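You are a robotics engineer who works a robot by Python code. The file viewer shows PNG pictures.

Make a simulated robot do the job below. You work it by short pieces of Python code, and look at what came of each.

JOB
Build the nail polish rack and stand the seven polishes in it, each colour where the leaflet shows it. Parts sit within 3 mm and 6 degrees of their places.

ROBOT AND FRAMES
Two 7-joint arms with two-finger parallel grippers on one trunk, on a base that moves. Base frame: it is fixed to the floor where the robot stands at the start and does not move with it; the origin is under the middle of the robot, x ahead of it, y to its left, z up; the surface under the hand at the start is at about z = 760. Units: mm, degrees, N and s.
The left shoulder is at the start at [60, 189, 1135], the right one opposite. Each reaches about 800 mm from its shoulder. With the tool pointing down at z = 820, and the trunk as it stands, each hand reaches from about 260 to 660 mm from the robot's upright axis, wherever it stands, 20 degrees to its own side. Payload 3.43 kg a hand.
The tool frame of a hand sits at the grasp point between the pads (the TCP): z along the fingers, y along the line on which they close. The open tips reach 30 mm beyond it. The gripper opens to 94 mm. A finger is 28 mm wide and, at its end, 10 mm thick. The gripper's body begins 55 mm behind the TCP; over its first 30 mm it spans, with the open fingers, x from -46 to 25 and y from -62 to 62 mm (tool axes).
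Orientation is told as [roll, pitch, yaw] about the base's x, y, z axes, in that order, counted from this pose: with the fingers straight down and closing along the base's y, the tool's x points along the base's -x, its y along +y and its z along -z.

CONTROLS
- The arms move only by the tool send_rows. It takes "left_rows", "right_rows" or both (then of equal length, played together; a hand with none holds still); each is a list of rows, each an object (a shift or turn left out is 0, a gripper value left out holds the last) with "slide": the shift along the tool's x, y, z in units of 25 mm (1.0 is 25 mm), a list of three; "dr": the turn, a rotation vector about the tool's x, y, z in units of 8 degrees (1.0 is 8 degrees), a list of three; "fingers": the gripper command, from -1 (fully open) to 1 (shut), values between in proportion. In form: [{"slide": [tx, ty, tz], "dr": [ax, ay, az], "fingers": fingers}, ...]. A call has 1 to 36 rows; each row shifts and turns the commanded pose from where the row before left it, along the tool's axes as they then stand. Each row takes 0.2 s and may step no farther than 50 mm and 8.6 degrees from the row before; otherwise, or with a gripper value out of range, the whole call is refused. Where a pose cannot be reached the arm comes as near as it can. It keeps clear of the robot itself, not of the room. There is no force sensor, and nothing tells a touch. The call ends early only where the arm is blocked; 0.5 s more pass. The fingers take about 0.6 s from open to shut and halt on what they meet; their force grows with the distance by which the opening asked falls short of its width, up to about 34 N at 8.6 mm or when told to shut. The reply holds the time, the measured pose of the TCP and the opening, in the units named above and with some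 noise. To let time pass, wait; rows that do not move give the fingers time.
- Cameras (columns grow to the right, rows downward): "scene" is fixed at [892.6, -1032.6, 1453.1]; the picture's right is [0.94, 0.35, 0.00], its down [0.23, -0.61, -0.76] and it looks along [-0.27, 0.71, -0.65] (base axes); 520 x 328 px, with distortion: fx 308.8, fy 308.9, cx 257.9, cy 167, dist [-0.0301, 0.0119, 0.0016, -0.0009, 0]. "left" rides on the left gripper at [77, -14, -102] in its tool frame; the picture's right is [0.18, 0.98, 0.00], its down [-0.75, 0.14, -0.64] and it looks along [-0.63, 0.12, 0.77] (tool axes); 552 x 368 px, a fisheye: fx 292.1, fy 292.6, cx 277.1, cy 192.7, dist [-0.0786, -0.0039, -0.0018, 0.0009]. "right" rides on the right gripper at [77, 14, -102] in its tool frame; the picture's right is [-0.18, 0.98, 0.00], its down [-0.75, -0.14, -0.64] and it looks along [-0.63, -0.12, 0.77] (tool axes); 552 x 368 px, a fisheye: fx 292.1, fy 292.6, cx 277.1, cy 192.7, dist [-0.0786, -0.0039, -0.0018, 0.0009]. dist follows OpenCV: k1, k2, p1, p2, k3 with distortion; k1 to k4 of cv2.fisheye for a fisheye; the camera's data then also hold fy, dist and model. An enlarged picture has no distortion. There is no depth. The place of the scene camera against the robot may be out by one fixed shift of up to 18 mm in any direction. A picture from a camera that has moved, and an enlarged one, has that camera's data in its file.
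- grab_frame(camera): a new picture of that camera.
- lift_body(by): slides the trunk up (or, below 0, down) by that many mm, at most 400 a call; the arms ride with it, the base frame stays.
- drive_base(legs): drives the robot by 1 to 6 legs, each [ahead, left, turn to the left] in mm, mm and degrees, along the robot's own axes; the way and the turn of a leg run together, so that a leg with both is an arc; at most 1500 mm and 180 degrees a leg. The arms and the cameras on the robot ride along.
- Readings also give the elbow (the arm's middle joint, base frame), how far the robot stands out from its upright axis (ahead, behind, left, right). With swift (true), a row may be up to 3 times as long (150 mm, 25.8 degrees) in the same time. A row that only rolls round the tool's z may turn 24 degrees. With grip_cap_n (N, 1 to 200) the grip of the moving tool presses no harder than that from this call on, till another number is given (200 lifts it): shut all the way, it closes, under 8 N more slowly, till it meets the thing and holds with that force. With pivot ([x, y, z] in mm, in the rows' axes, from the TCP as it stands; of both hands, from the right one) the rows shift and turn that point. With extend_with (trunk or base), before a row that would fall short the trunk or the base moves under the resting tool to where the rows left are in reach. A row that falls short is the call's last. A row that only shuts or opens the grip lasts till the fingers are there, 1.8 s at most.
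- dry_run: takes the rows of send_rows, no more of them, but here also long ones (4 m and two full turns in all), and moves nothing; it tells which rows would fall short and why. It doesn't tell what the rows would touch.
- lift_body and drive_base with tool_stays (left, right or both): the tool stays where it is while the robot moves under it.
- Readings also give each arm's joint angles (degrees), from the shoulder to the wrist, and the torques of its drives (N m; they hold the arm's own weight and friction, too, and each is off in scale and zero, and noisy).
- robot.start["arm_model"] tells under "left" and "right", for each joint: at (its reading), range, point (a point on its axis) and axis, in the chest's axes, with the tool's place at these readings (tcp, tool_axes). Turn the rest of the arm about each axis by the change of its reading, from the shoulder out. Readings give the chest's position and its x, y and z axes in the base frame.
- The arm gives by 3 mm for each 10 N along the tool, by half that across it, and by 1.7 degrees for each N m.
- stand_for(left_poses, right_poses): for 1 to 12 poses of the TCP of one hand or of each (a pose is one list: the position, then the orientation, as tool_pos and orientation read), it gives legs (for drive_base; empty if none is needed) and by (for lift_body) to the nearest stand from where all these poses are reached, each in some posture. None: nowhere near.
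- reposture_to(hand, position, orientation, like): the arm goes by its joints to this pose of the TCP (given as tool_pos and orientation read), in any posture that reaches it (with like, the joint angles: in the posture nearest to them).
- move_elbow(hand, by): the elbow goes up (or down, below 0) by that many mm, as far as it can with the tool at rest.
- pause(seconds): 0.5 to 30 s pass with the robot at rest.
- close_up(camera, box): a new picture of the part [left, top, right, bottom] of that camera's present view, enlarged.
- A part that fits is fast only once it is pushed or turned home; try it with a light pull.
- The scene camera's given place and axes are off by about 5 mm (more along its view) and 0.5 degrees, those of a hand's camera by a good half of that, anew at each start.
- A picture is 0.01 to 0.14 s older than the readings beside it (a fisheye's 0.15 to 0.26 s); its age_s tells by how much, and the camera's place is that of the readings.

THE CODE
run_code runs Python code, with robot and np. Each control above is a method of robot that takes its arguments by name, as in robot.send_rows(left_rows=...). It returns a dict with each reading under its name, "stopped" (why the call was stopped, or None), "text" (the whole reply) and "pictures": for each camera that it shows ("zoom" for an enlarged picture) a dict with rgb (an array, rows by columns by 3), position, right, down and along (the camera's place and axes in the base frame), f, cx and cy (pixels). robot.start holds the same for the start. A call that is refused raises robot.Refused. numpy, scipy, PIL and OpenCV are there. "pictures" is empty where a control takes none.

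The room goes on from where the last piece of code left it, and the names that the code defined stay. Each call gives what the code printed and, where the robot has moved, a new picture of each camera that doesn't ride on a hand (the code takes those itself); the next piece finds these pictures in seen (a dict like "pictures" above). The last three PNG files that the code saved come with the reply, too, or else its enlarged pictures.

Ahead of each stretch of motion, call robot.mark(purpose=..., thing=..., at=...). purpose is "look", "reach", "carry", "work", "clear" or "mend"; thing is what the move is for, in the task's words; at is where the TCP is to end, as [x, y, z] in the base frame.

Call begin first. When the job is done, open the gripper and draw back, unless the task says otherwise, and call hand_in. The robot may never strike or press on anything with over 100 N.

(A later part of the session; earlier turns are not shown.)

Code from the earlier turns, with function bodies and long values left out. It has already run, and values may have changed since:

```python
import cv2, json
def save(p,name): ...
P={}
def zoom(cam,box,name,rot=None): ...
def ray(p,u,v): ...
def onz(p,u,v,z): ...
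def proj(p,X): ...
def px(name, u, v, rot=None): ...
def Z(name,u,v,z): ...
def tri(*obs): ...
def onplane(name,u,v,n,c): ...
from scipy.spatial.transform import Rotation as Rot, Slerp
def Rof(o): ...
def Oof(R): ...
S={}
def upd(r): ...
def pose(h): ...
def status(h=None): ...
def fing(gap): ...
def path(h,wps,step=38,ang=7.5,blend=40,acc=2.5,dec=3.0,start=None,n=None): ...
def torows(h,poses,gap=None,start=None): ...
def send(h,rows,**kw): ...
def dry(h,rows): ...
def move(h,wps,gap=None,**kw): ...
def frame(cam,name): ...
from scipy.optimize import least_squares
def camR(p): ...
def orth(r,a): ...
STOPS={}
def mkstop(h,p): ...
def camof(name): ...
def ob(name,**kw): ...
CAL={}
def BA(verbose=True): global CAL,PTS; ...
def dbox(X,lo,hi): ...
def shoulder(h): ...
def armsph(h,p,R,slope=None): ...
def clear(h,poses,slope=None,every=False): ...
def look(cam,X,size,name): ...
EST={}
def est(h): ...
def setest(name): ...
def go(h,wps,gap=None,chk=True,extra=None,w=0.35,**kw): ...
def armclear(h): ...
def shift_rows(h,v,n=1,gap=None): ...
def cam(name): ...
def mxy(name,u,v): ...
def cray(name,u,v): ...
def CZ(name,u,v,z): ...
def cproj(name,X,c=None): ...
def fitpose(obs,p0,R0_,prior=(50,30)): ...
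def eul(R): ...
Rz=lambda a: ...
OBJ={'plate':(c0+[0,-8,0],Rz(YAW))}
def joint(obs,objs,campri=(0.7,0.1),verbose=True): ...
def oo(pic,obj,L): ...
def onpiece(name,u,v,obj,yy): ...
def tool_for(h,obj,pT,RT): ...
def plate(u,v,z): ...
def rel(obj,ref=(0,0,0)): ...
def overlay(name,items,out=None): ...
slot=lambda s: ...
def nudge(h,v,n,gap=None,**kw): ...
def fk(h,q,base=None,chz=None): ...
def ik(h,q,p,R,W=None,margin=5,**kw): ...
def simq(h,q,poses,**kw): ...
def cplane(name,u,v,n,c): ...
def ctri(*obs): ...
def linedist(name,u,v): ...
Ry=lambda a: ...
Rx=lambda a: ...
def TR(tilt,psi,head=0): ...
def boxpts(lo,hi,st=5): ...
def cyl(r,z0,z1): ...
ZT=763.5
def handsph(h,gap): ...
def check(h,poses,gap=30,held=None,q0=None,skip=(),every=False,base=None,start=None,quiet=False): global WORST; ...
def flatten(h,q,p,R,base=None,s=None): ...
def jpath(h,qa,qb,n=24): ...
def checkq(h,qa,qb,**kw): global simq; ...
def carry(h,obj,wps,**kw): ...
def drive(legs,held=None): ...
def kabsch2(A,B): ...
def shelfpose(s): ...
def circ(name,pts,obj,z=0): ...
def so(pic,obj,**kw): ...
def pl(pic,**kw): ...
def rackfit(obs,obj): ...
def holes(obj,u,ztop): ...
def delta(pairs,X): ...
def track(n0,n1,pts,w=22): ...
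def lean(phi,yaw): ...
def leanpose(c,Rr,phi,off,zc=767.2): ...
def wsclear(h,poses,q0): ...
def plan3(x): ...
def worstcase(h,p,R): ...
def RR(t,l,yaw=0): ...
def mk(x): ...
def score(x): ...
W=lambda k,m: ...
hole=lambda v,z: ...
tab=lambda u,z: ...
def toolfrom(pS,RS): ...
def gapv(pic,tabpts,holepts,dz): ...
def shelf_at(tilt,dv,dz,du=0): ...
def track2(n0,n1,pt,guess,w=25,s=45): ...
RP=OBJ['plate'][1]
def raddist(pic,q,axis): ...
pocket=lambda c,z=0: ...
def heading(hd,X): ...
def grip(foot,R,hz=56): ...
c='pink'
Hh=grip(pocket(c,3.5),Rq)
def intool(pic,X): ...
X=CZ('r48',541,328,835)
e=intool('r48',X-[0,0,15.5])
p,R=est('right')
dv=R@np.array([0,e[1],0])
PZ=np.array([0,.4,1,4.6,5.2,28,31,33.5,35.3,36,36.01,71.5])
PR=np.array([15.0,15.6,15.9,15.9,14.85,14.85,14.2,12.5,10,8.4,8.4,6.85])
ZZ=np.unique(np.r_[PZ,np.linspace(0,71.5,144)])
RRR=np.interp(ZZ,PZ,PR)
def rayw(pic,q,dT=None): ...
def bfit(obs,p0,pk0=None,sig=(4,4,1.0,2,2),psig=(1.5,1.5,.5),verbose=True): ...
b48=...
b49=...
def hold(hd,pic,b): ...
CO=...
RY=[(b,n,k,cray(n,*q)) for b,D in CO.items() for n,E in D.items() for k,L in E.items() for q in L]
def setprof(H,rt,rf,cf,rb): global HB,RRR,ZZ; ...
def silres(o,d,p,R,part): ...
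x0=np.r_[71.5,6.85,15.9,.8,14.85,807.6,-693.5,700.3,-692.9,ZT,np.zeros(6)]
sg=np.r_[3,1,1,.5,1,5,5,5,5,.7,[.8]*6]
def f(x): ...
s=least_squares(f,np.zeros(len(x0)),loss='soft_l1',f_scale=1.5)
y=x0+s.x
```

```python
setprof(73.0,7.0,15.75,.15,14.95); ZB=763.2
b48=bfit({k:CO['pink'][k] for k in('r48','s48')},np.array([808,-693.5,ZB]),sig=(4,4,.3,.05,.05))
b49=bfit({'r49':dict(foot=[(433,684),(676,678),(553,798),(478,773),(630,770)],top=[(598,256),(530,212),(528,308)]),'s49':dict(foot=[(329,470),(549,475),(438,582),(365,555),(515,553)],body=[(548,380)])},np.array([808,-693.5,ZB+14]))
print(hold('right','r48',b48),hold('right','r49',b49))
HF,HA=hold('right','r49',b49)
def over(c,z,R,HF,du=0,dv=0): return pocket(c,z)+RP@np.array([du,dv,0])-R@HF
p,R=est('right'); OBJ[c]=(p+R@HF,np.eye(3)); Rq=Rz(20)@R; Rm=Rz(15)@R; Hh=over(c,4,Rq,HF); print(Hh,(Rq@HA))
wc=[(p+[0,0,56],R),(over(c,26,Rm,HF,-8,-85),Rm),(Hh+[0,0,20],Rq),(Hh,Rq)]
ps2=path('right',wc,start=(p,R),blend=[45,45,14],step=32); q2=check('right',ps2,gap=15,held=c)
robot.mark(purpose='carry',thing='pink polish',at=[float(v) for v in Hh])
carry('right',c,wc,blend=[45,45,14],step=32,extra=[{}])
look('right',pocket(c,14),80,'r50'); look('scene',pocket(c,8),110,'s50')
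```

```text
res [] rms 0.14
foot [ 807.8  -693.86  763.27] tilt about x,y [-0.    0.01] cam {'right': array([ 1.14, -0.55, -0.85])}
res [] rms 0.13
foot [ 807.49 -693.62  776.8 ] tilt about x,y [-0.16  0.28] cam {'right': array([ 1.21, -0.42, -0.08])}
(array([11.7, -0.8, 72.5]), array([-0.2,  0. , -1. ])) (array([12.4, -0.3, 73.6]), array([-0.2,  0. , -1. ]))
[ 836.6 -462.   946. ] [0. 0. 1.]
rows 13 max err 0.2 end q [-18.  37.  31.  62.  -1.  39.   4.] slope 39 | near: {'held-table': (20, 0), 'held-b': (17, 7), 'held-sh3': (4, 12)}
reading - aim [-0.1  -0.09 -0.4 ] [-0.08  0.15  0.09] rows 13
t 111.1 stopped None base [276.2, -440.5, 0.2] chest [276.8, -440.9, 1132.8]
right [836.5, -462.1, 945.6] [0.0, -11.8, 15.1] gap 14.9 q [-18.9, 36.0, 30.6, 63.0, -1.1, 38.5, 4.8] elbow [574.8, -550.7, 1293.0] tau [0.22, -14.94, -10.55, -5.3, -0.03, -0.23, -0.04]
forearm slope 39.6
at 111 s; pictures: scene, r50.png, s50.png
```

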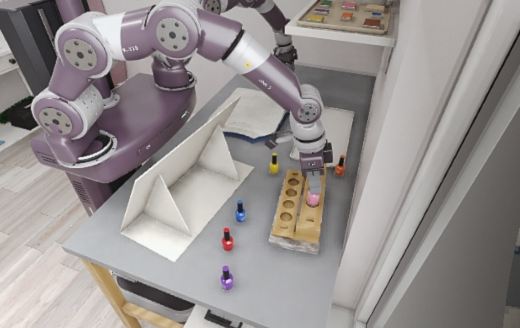

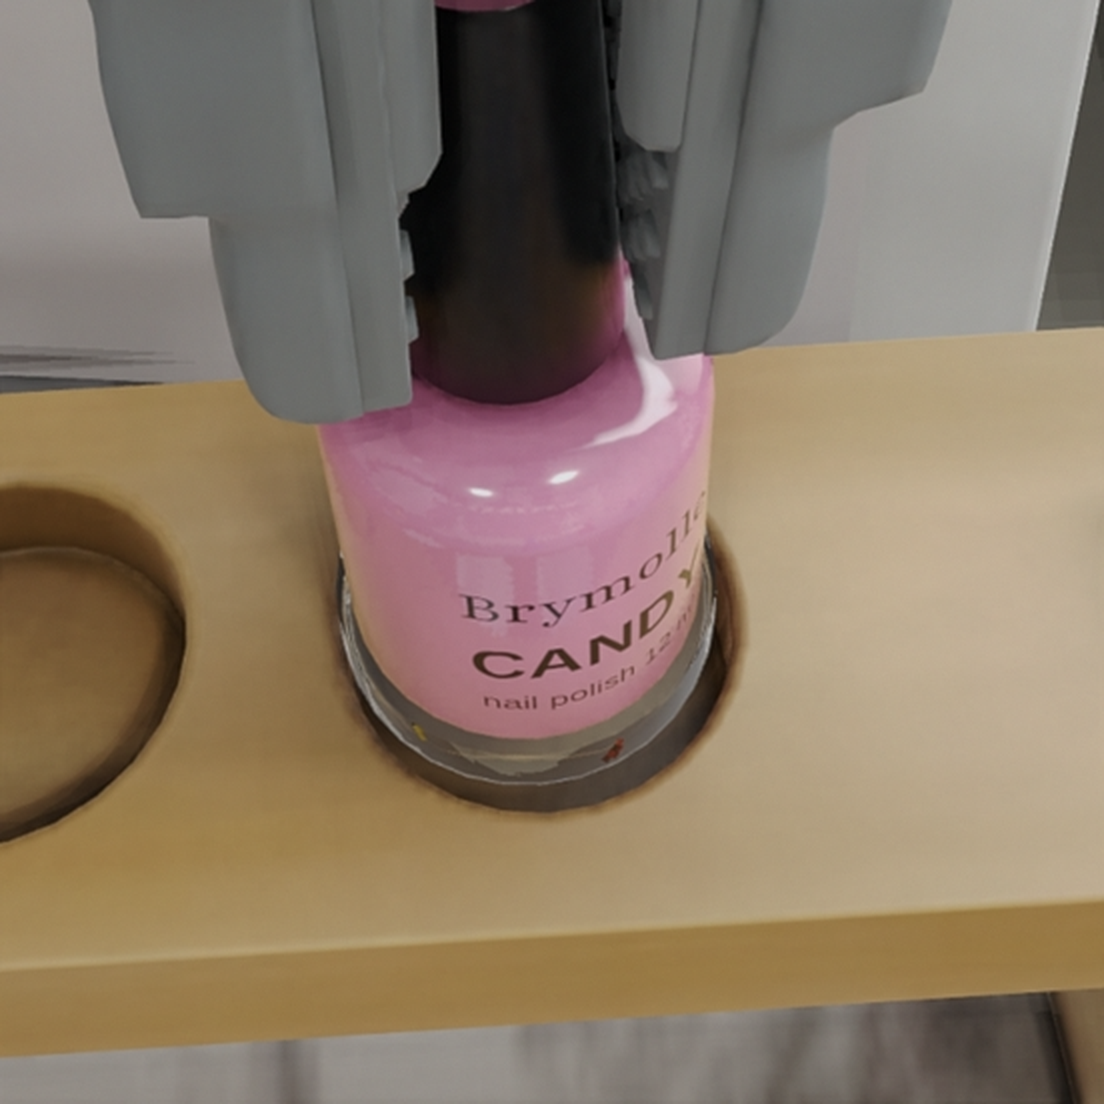

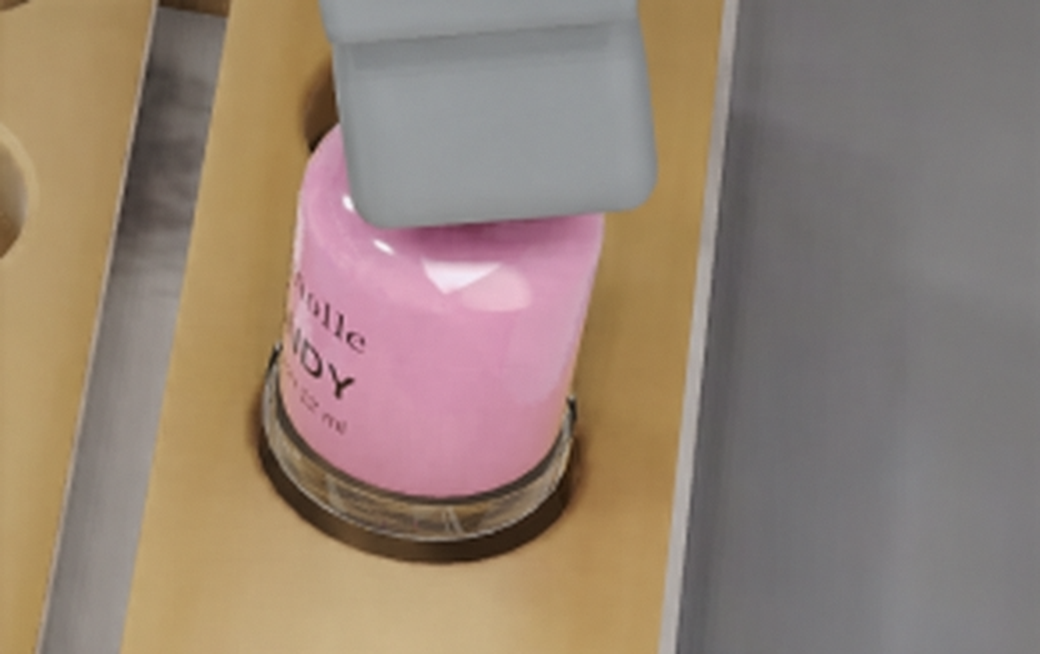

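```python
def bover(pic,b,box,name,zoomf=2):
    p,R,pk,T=b; im=cv2.imread(pic+'.png'); im=cv2.resize(im[box[1]:box[3],box[0]:box[2]],None,fx=zoomf,fy=zoomf,interpolation=cv2.INTER_CUBIC); a=np.radians(np.arange(0,360,6)); U_=np.c_[np.cos(a),np.sin(a),0*a]; dT=T.get(camof(pic),0)
    for X,col in [(p+(U_*15.75)@R.T,(0,0,255))]+([(pk+U_*16.2-[0,0,1],(0,255,0))] if pk is not None else []):
        uv=(cproj(pic,X-dT)-box[:2]+.5)*zoomf-.5
        for q in uv: cv2.circle(im,(int(round(q[0])),int(round(q[1]))),1,col,-1)
    cv2.imwrite(name+'.png',im)
b=bfit({'r50':dict(foot=[(338,610),(718,605),(520,785),(400,742),(650,742),(360,690),(700,680)],body=[(318,435),(714,380)],lip=[(735,625),(715,712),(660,772),(550,812),(450,795),(385,745),(355,690)],rim=[(749,625)]),
 's50':dict(foot=[(262,410),(578,425),(425,540),(320,505),(530,510)],body=[(297,215),(604,225)],lip=[(259,435),(300,510),(440,562),(530,532),(573,470)])},pocket(c,4),pocket(c),sig=(4,4,1,.7,.7))
bover('r50',b,(290,500,800,860),'o1'); bover('s50',b,(220,320,620,600),'o2'); print(hold('right','r50',b))
```

```text
res [('s50', 'foot', np.float64(0.43)), ('s50', 'foot', np.float64(0.41)), ('s50', 'foot', np.float64(-0.38)), ('s50', 'lip', np.float64(-0.72)), ('s50', 'lip', np.float64(-0.6))] rms 0.27
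foot [ 839.68 -460.81  869.09] tilt about x,y [-0.06 -0.03] cam {'right': array([ 0.22, -0.39, -0.61])}
pocket [ 839.4  -461.63  867.96] | foot - pocket (u,v,z) [0.39 0.77 1.12] sd [0.18 0.16 0.32]
(array([12.5, -0.2, 75.1]), array([-0.2,  0. , -1. ]))
at 111 s; pictures: o1.png, o2.png
```

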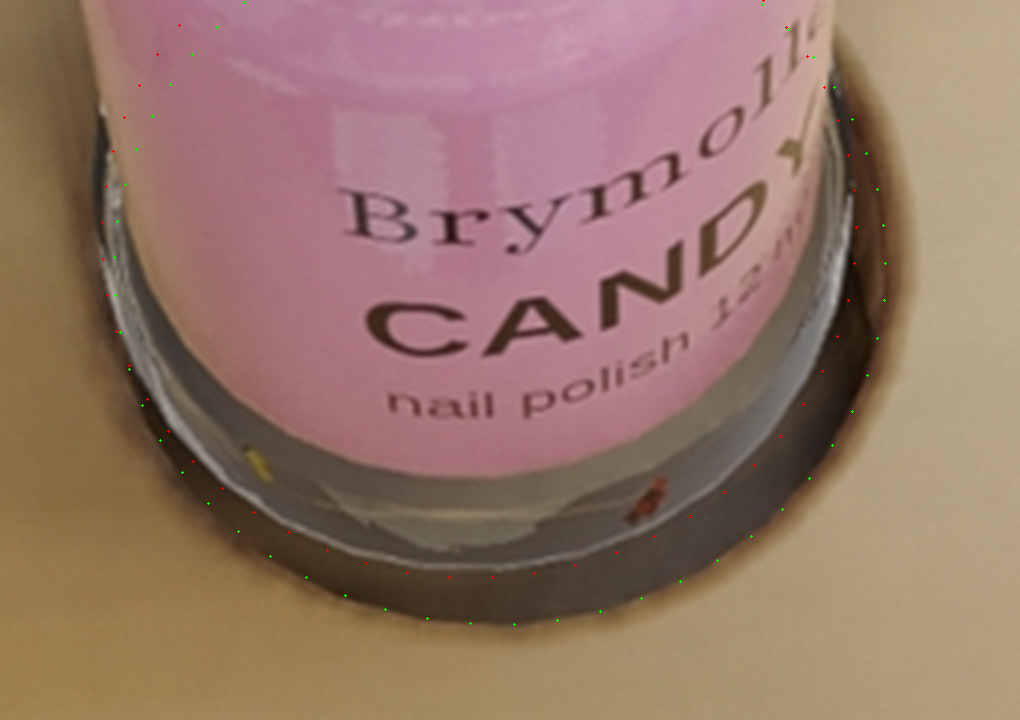

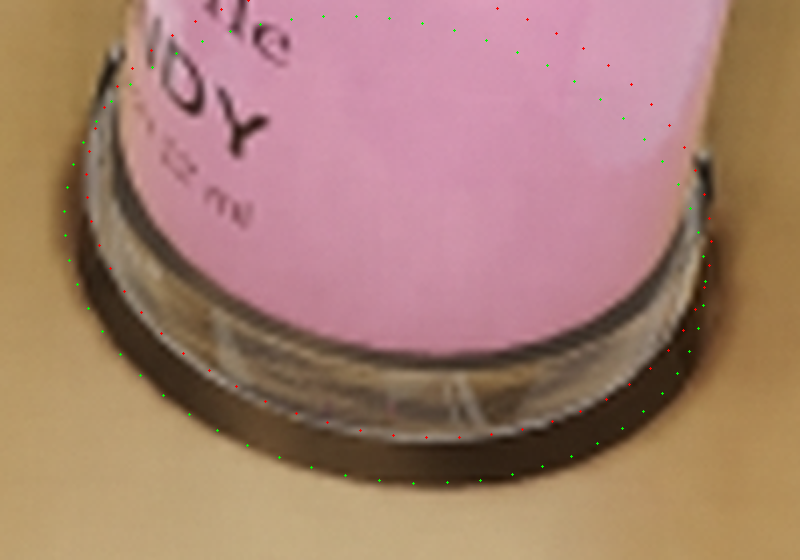

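```python
def tz(cam,box,name):
    q=zoom(cam,box,name); q['tool']={k:pose(k) for k in('left','right')}; q['cam']=cam; q['gap']={k:S[k+'_finger_gap'] for k in('left','right')}; return q
BOX={'right':[200,30,360,190],'left':[195,30,355,190]}
tz('right',BOX['right'],'r50_h')
robot.mark(purpose='carry',thing='pink polish',at=[float(v) for v in est('right')[0]+[0,-1,-13.5]])
rows=shift_rows('right',RP@np.array([-.35,-1.0,-.5]),1)+shift_rows('right',[0,0,-7],2)
r=send('right',rows); status('right'); print(est('right')[0])
tz('right',BOX['right'],'r51_h'); look('scene',pocket(c,8),110,'s51')
```

```text
t 112.3 stopped None base [276.2, -440.5, 0.2] chest [276.8, -440.9, 1132.8]
right [835.4, -463.0, 939.6] [0.0, -11.9, 15.1] gap 14.9 q [-18.7, 36.5, 31.0, 63.0, -1.1, 37.6, 4.6] elbow [577.6, -550.4, 1288.8] tau [-0.03, -14.74, -10.33, -5.24, -0.13, -0.24, 0.01]
[ 836.3 -463.1  938.4]
at 112 s; pictures: scene, r50_h.png, r51_h.png, s51.png
```

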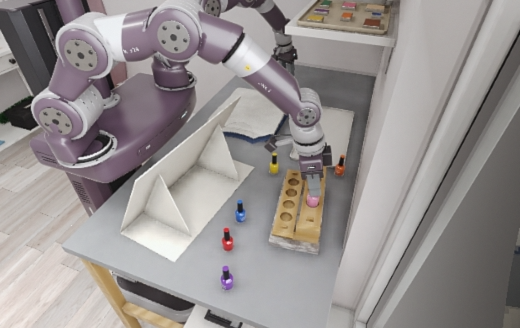

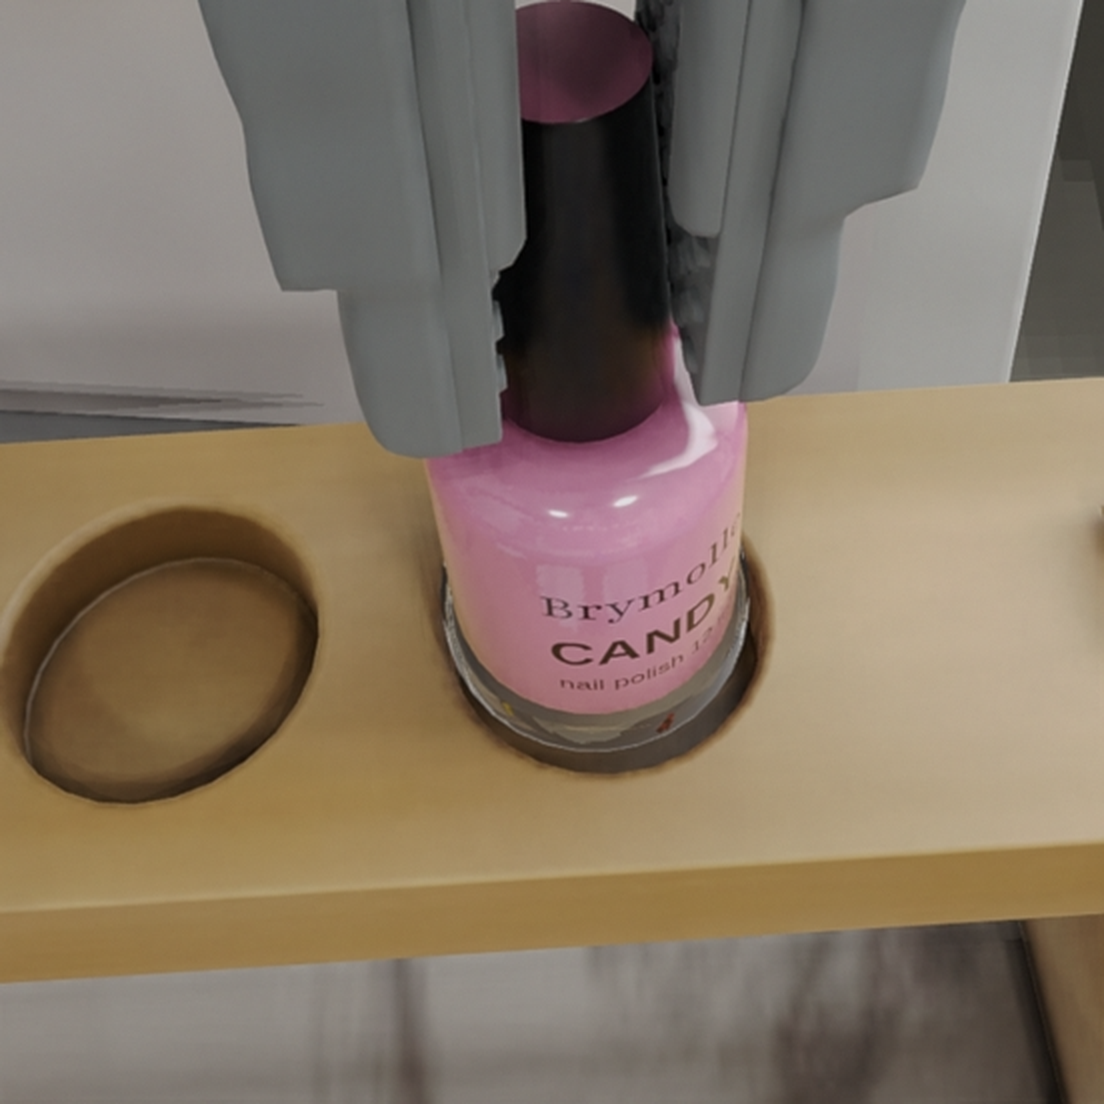

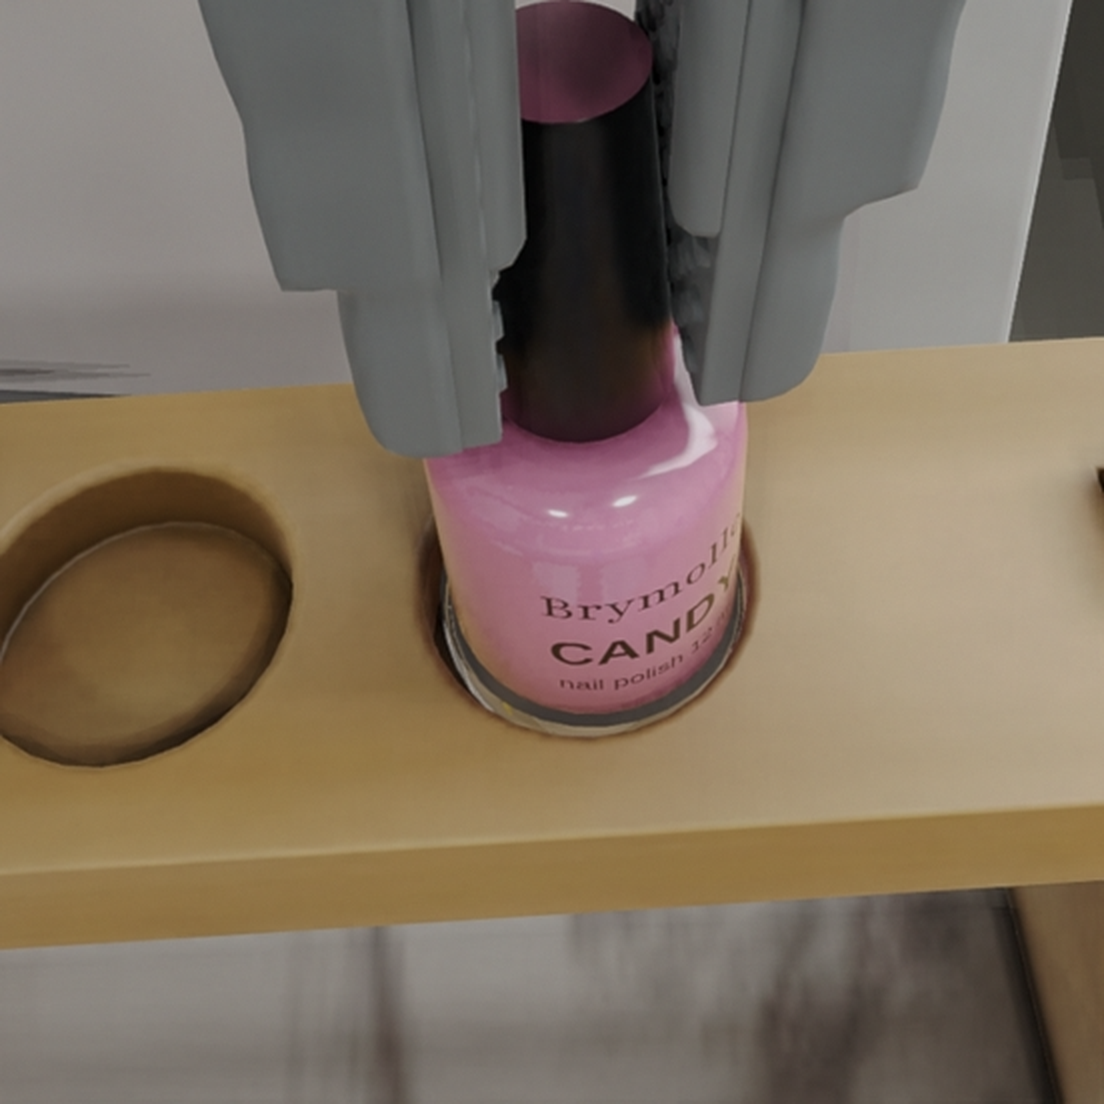

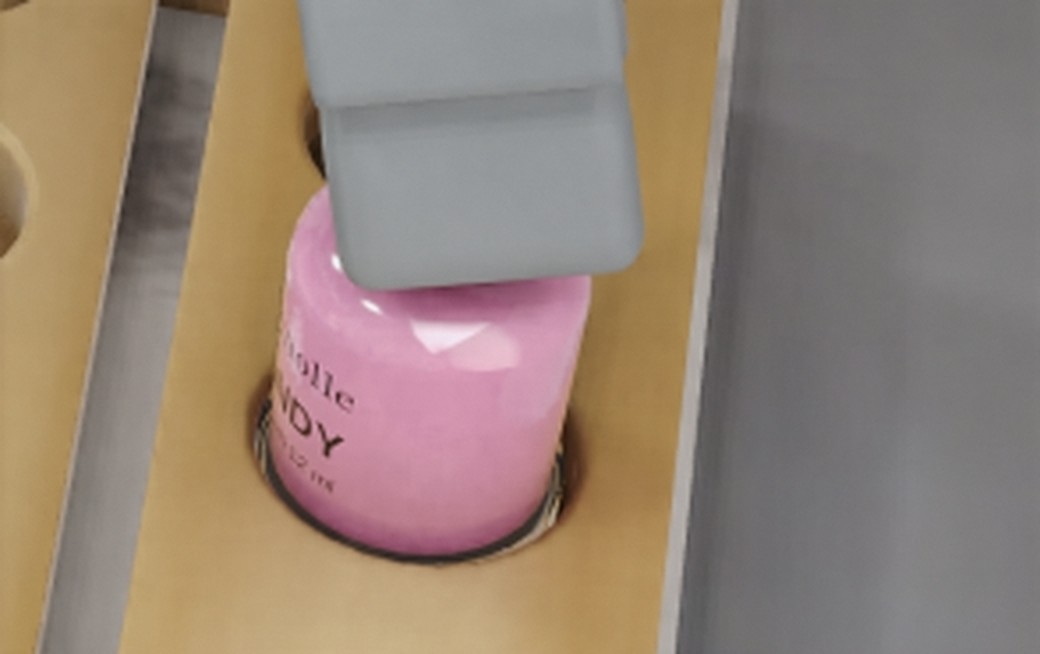

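```python
r=send('right',shift_rows('right',RP@np.array([0.1,0.15,-7.5]),2)); status('right'); print(est('right')[0])
tz('right',BOX['right'],'r52_h'); look('scene',pocket(c,8),110,'s52')
print(track('r51_h','r52_h',[(590,640),(580,100),(200,480)]),track2('s51','s52',(430,335),(-5,45)))
OBJ['pink']=(pocket('pink',-11),np.eye(3))
c='purple'; OBJ[c]=(np.array([700.8,-693.2,ZB]),np.eye(3)); Rp=TR(10,-10,-10); G=grip(OBJ[c][0],Rp); p,R=est('right')
wr=[(p+Rz(15)@np.array([-26,0,30]),R),([765,-560,945],TR(11,8,8)),(G+[2,10,56],Rp),(G,Rp)]
ps=path('right',wr,start=(p,R),blend=[25,60,30]); q=check('right',ps,gap=30,every=True)
```

```text
t 113.0 stopped None base [276.2, -440.5, 0.2] chest [277.1, -441.7, 1133.5]
right [835.9, -462.8, 934.2] [0.0, -11.9, 15.1] gap 14.9 q [-18.7, 37.2, 31.0, 62.6, -1.2, 37.2, 4.7] elbow [579.6, -547.2, 1286.9] tau [-0.08, -11.33, -8.23, -4.16, 0.11, -0.16, -0.07]
[ 836.4 -462.9  930.9]
[(-0.3, 0.2, 0.99), (1.3, -0.7, 0.99), (-7.5, -22.0, 1.0)] (0, 27, 1.0)
0 [ 831.9 -464.1  936.3] q [-18.  37.  32.  63.  -1.  37.   4.] err 0.0 slope 42 {'pink': 4}
1 [ 817.8 -469.   952. ] q [-18.  32.  33.  67.  -1.  36.   4.] err 0.0 slope 42 {'pink': 6}
2 [ 797.4 -496.8  956.1] q [-16.  25.  36.  74.  -1.  33.   4.] err 0.0 slope 45 {'pink': 22}
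3 [ 781.1 -528.5  950.3] q [-13.  21.  39.  79.  -1.  30.   3.] err 0.0 slope 49 {}
4 [ 764.8 -559.8  942.3] q [-9. 18. 42. 83. -0. 26.  1.] err 0.0 slope 53 {}
5 [ 748.6 -590.5  932.1] q [-5. 16. 44. 87. -1. 23.  2.] err 0.0 slope 56 {}
6 [ 732.5 -620.7  920.2] q [-1. 14. 46. 90. -1. 20.  3.] err 0.0 slope 60 {}
7 [ 716.5 -650.7  908. ] q [ 3. 13. 48. 92. -1. 17.  3.] err 0.0 slope 63 {}
8 [ 702.3 -677.9  890.1] q [ 8. 14. 50. 93. -2. 13.  4.] err 0.0 slope 67 {'purple': 22}
9 [ 698.2 -688.4  862.6] q [10. 18. 52. 91. -1.  9.  1.] err 0.0 slope 71 {'purple': 1}
10 [ 697.6 -691.5  844.8] q [10. 21. 53. 89.  0.  7.  0.] err 0.0 slope 73 {'purple': 4}
11 [ 697.4 -692.6  838.9] q [10. 22. 54. 88.  0.  7. -0.] err 0.1 slope 73 {'purple': 5}
rows 12 max err 0.1 end q [10. 22. 54. 88.  0.  7. -0.] slope 73 | near: {'b': (42, 0), 'sh3': (37, 0), 'purple': (1, 9), 'pink': (4, 0)}
at 113 s; pictures: scene, r52_h.png, s52.png
```

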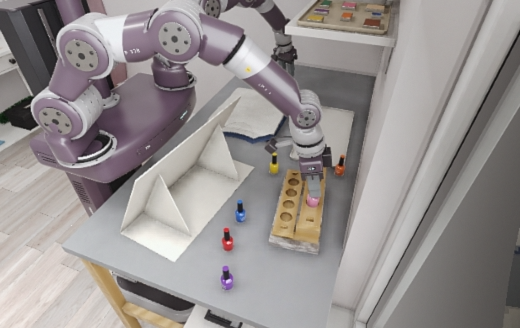

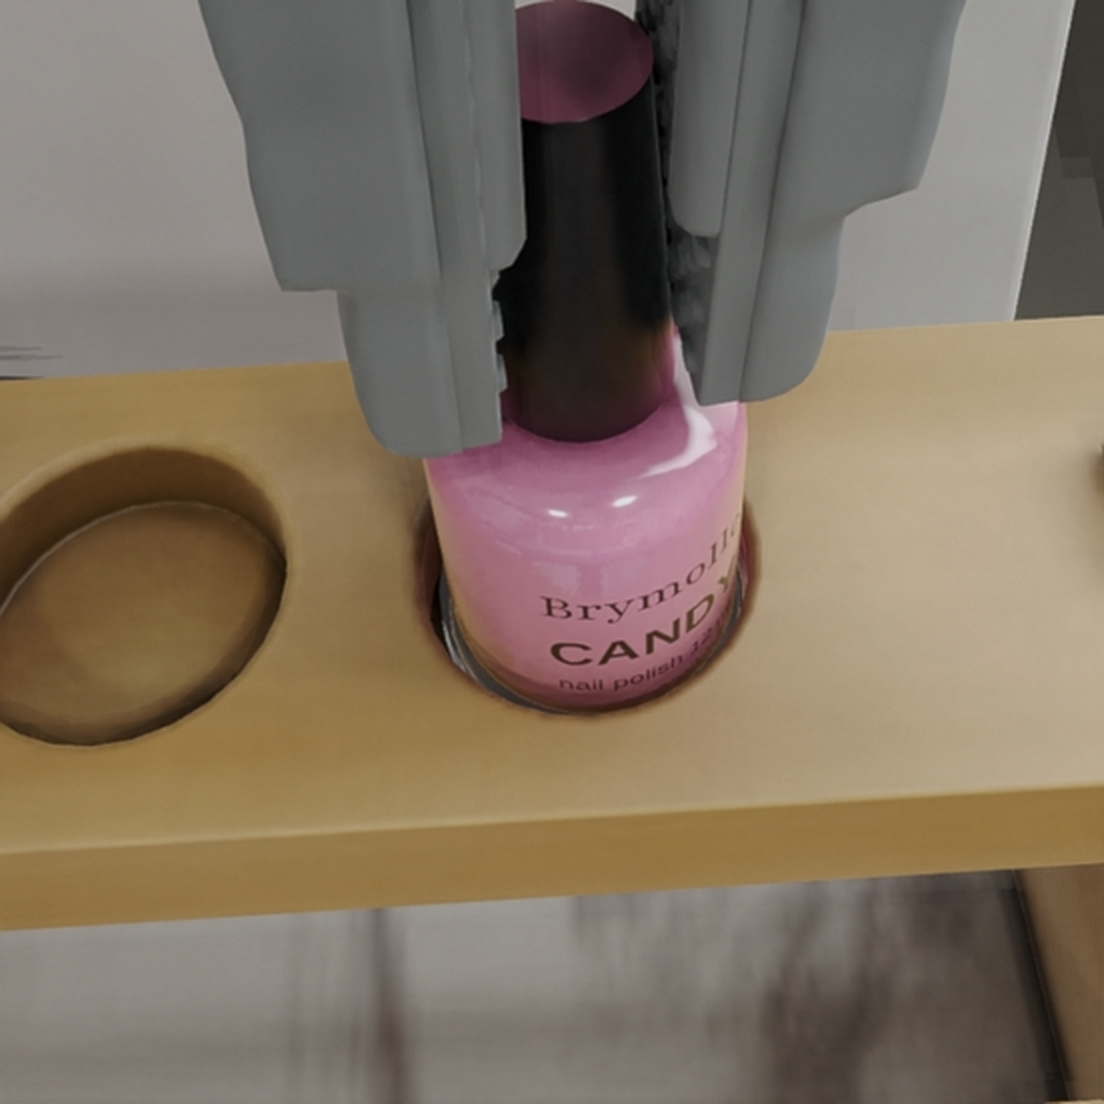

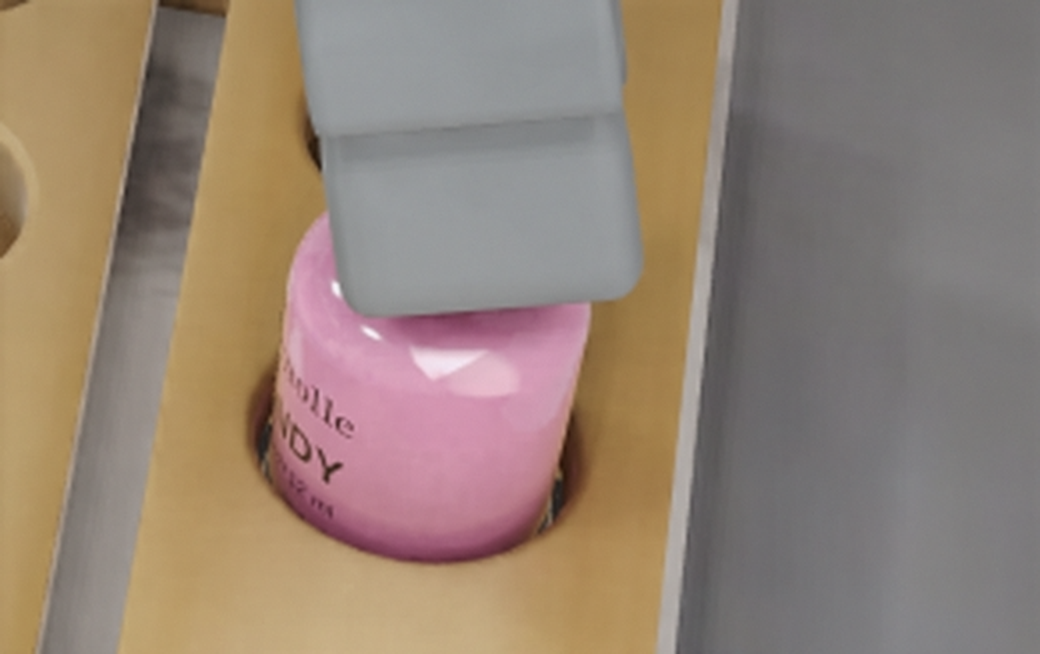

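```python
print('floor',[circ('r52_h',[(5,606),(50,545),(110,512),(165,500),(230,513),(280,560)],'sh3',-z) for z in(7,8,9,10,11)],'lip',circ('r52_h',[(287,580),(265,650),(200,710),(90,745),(20,733)],'sh3',-1),'rim',circ('r52_h',[(10,510),(80,455),(150,437),(220,445),(275,480),(298,560)],'sh3',0))
def release(hd,thing,wps,up=2.5,gap0=28,gap1=36,k=3,**kw):
    rows=shift_rows(hd,[0,0,up],1,gap=gap0)+[{'fingers':fing(gap0)}]
    st=est(hd); ps=path(hd,wps,start=st,**kw); rr=torows(hd,ps,start=st)
    for r_ in rr[k:]: r_['fingers']=fing(gap1)
    t=dry(hd,rows+rr); assert 'every row' in t,t
    return rows,rr,ps
p,R=est('right'); p=p+[0,0,2.5]
wr=[(p+Rz(15)@np.array([-26,0,30]),R),([765,-565,945],TR(11,8,8)),(G+[0,3,58],Rp),(G,Rp)]
rows,rr,ps=release('right','pink polish',wr,blend=[25,60,28])
q=check('right',ps,gap=36); print([ (np.round(a,1)) for a,_ in ps[-4:]])
robot.mark(purpose='clear',thing='pink polish',at=[float(v) for v in wr[0][0]]); 
r=send('right',rows)
robot.mark(purpose='reach',thing='purple polish',at=[float(v) for v in G])
r=send('right',rr+[{}]); EST['right']=ps[-1]; status('right')
look('scene',pocket('pink',25),170,'s53_r'); look('right',OBJ[c][0]+[0,0,42],110,'r53'); look('scene',OBJ[c][0]+[0,0,30],160,'s53')
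```

```text
floor [(array([-1.4,  1.1]), np.float64(15.07)), (array([-0.8,  1.4]), np.float64(15.17)), (array([-0.2,  1.6]), np.float64(15.27)), (array([0.4, 1.9]), np.float64(15.37)), (array([1. , 2.2]), np.float64(15.46))] lip (array([-0.7,  1.3]), np.float64(16.16)) rim (array([0.4, 0.7]), np.float64(16.47))
rows 12 max err 0.1 end q [10. 22. 54. 88.  0.  7. -0.] slope 73 | near: {'b': (42, 0), 'sh3': (39, 0), 'purple': (6, 11), 'pink': (7, 0)}
[array([ 700.7, -683.9,  892.5]), array([ 697.4, -691.3,  863.5]), array([ 697.4, -692.3,  845. ]), array([ 697.4, -692.6,  838.9])]
t 116.5 stopped None base [276.2, -440.5, 0.2] chest [277.0, -441.5, 1132.2]
right [696.4, -692.4, 840.0] [0.1, -10.0, -10.1] gap 35.8 q [9.9, 21.2, 52.9, 89.6, 1.5, 6.3, -1.1] elbow [553.4, -669.9, 1289.6] tau [0.35, -10.28, -7.97, -2.97, -0.12, -0.33, 0.01]
at 116 s; pictures: scene, s53_r.png, r53.png, s53.png
```

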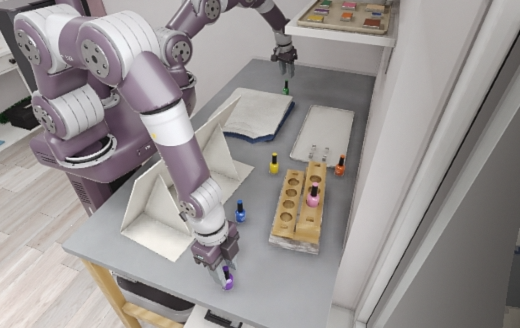

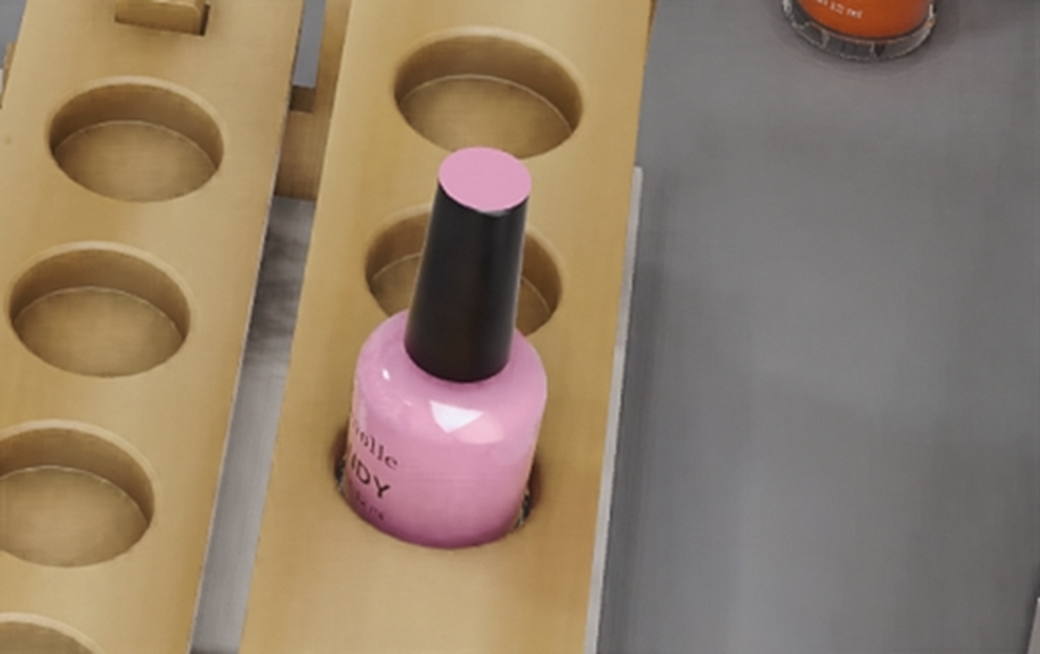

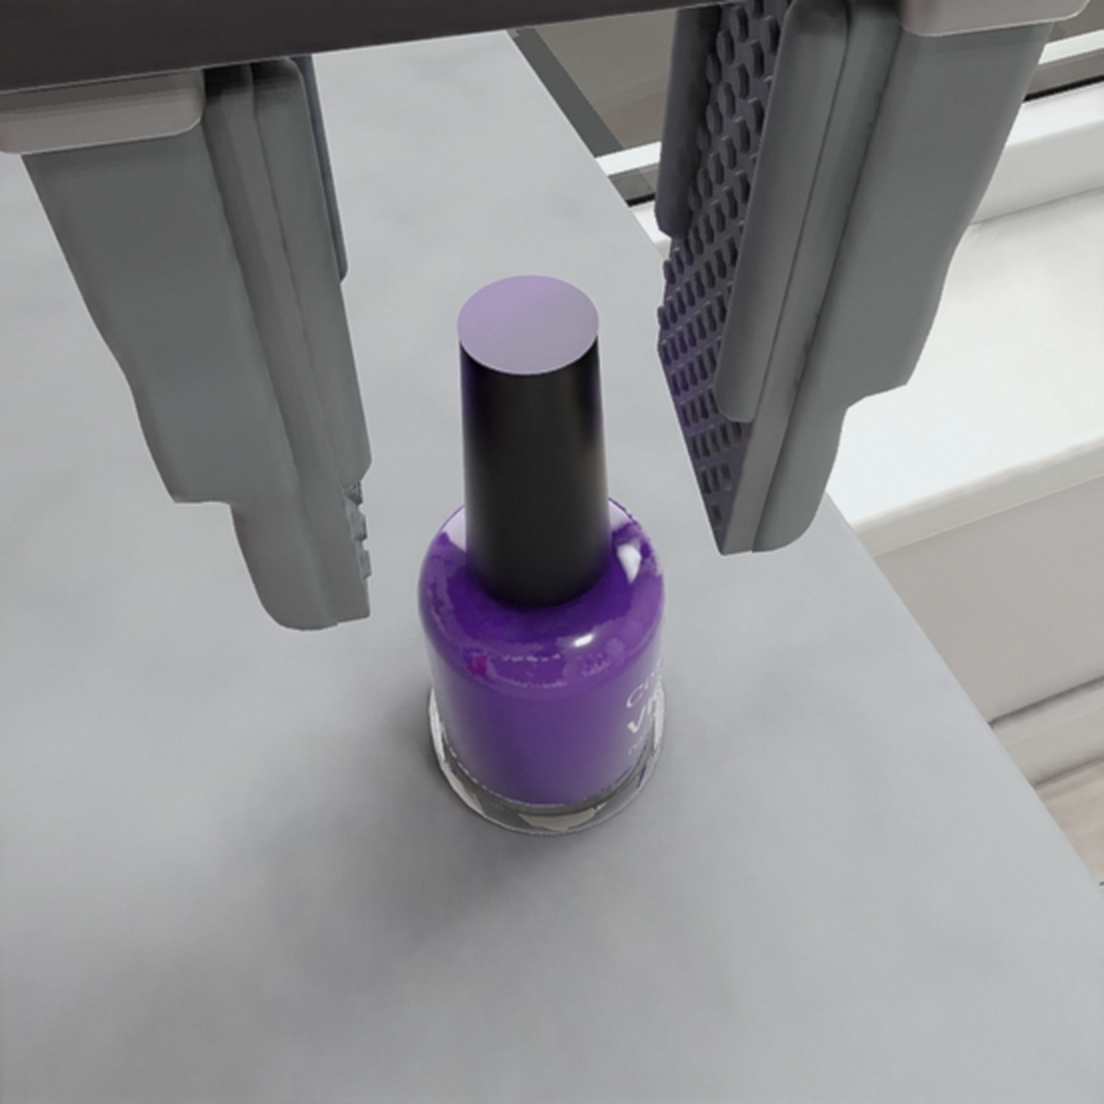

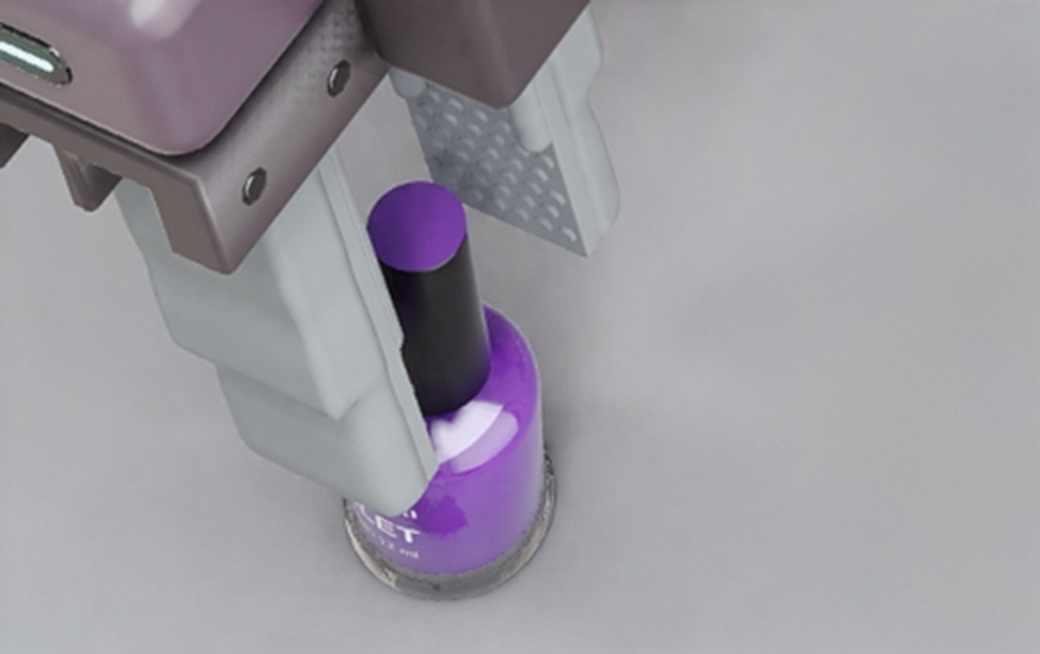

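```python
print('pink in rack'); bp=bfit({'s53_r':dict(top=[(438,177),(532,183),(484,147),(486,212)],body=[(355,378),(547,392)])},pocket('pink',-10),sig=(1,.5,3,1,.3)); print(RP.T@(bp[0]-pocket('pink')))
b=bfit({'r53':dict(foot=[(429,715),(666,720),(550,833),(470,805),(625,803)],body=[(418,597),(664,590)],top=[(457,326),(599,324),(529,275),(527,375)]),'s53':dict(foot=[(343,510),(557,485),(450,601),(375,577),(525,563)],top=[(467,222),(418,181),(418,272),(367,228)])},OBJ[c][0],sig=(4,4,.3,.05,.05))
HF,HA=hold('right','r53',b); print(HF,HA,'grip point',HF+56*HA)
HF[1]=-0.3
p,R=est('right'); OBJ[c]=(p+R@HF,np.eye(3)); Rq=Rz(27)@R; Rm=Rz(24)@R; Hh=over(c,4,Rq,HF,0,-0.6)
wc=[(p+[0,0,55],R),(over(c,22,Rm,HF,-68,-62),Rm),(Hh+[0,0,19],Rq),(Hh,Rq)]
ps2=path('right',wc,start=(p,R),blend=[45,45,13],step=32); q2=check('right',ps2,gap=15,held=c,every=True)
```

```text
pink in rack
res [] rms 0.05
foot [ 839.7  -461.42  859.54] tilt about x,y [ 0.73 -0.  ] cam {}
[ 0.1  0.  -7.9]
res [('s53', 'foot', np.float64(0.48))] rms 0.17
foot [ 701.31 -693.66  763.11] tilt about x,y [-0.02  0.  ] cam {'right': array([ 2.01, -0.98,  0.28])}
[10.6 -1.  76.7] [-0.2  0.  -1. ] grip point [ 0.8 -0.8 21.6]
0 [ 697.4 -692.6  845.1] q [10. 21. 52. 89.  0.  7. -0.] err 0.1 slope 73 {'held-table': 4}
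1 [ 697.4 -692.6  863.7] q [10. 18. 51. 91.  0.  9. -0.] err 0.0 slope 71 {'held-table': 23}
2 [ 701.3 -681.7  891.4] q [ 8. 14. 49. 93. -1. 13.  3.] err 0.0 slope 67 {}
3 [ 710.4 -656.5  906.6] q [ 4. 13. 48. 93. -1. 16.  3.] err 0.0 slope 64 {}
4 [ 720.4 -628.8  916.5] q [ 0. 13. 46. 92. -1. 18.  4.] err 0.0 slope 62 {}
5 [ 730.4 -601.1  926.3] q [-4. 14. 45. 91. -2. 21.  5.] err 0.0 slope 59 {}
6 [ 740.4 -573.4  936.1] q [-8. 15. 43. 88. -2. 24.  6.] err 0.0 slope 56 {}
7 [ 750.4 -545.7  946. ] q [-11.  17.  41.  86.  -2.  27.   6.] err 0.0 slope 53 {}
8 [ 760.6 -518.   955.6] q [-15.  19.  39.  83.  -1.  30.   6.] err 0.0 slope 50 {}
9 [ 773.8 -490.9  962.9] q [-17.  22.  36.  78.  -1.  33.   4.] err 0.0 slope 47 {'held-sh3': 30}
10 [ 790.6 -465.1  966.7] q [-20.  27.  33.  73.  -1.  37.   6.] err 0.0 slope 43 {'pink': 25, 'held-sh3': 22, 'held-pink': 14}
11 [ 810.3 -441.1  967.5] q [-22.  33.  30.  66.  -1.  41.   7.] err 0.0 slope 39 {'pink': 12, 'held-sh3': 23, 'held-pink': 4}
12 [ 827.  -421.5  966.8] q [-23.  38.  27.  60.  -1.  45.   7.] err 0.0 slope 35 {'pink': 18, 'held-sh3': 22, 'held-pink': 9}
13 [ 830.8 -416.9  954. ] q [-23.  41.  27.  59.  -2.  44.   8.] err 0.3 slope 36 {'pink': 17, 'held-sh3': 9, 'held-pink': 13}
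14 [ 830.8 -416.9  948.9] q [-23.  41.  27.  58.  -2.  44.   8.] err 0.0 slope 36 {'pink': 17, 'held-sh3': 4, 'held-pink': 13}
rows 15 max err 0.3 end q [-23.  41.  27.  58.  -2.  44.   8.] slope 36 | near: {'pink': (12, 11), 'held-table': (4, 0), 'held-b': (42, 7), 'held-sh4': (42, 6), 'held-sh3': (4, 14), 'held-pink': (4, 11)}
at 116 s; pictures: none, as the robot has not moved
```

```python
wc=[(p+[0,0,55],R),(over(c,20,Rm,HF,-66,-30),Rm),(Hh+[0,0,16],Rq),(Hh,Rq)]; BL_=[45,40,11]
ps2=path('right',wc,start=(p,R),blend=BL_,step=32); q2=check('right',ps2,gap=15,held=c)
def shut(hd,ey=0):
    p,R=est(hd); rows=shift_rows(hd,R@np.array([0,ey,0]),1,gap=24) if abs(ey)>0.6 else []
    r=send(hd,rows+[{'fingers':1.0}]*2,grip_cap_n=22); status(hd); g=S[hd+'_finger_gap']; assert 13<g<17,g
assert WORST['held-pink'][0]>=10
shut('right',-0.7); p,R=est('right'); OBJ[c]=(p+R@HF,np.eye(3)); wc[0]=(p+[0,0,55],R)
robot.mark(purpose='carry',thing='purple polish',at=[float(v) for v in Hh])
carry('right',c,wc,blend=BL_,step=32,extra=[{}])
tz('right',BOX['right'],'r54'); look('scene',pocket(c,8),110,'s54')
```

```text
rows 15 max err 0.1 end q [-23.  41.  27.  58.  -2.  44.   8.] slope 36 | near: {'pink': (17, 14), 'held-table': (4, 0), 'held-b': (37, 7), 'held-sh4': (37, 6), 'held-sh3': (4, 14), 'held-pink': (11, 12)}
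t 117.9 stopped None base [276.2, -440.5, 0.2] chest [277.1, -441.5, 1132.2]
right [697.2, -692.3, 838.7] [-0.1, -10.2, -10.1] gap 15.0 q [9.9, 21.2, 52.9, 89.7, 0.5, 5.9, -0.3] elbow [551.2, -670.6, 1289.5] tau [0.19, -10.81, -8.03, -2.64, 0.06, -0.28, -0.07]
reading - aim [-0.15  0.38 -0.17] [ 0.09 -0.29 -0.1 ] rows 15
t 121.2 stopped None base [276.2, -440.5, 0.2] chest [278.0, -441.0, 1133.5]
right [830.7, -416.5, 948.7] [0.0, -10.3, 16.9] gap 14.6 q [-23.8, 40.5, 26.2, 59.8, -1.8, 43.2, 8.4] elbow [577.6, -527.9, 1285.7] tau [0.28, -15.77, -10.54, -5.21, -0.04, -0.33, 0.01]
forearm slope 36.5
at 121 s; pictures: scene, r54.png, s54.png
```

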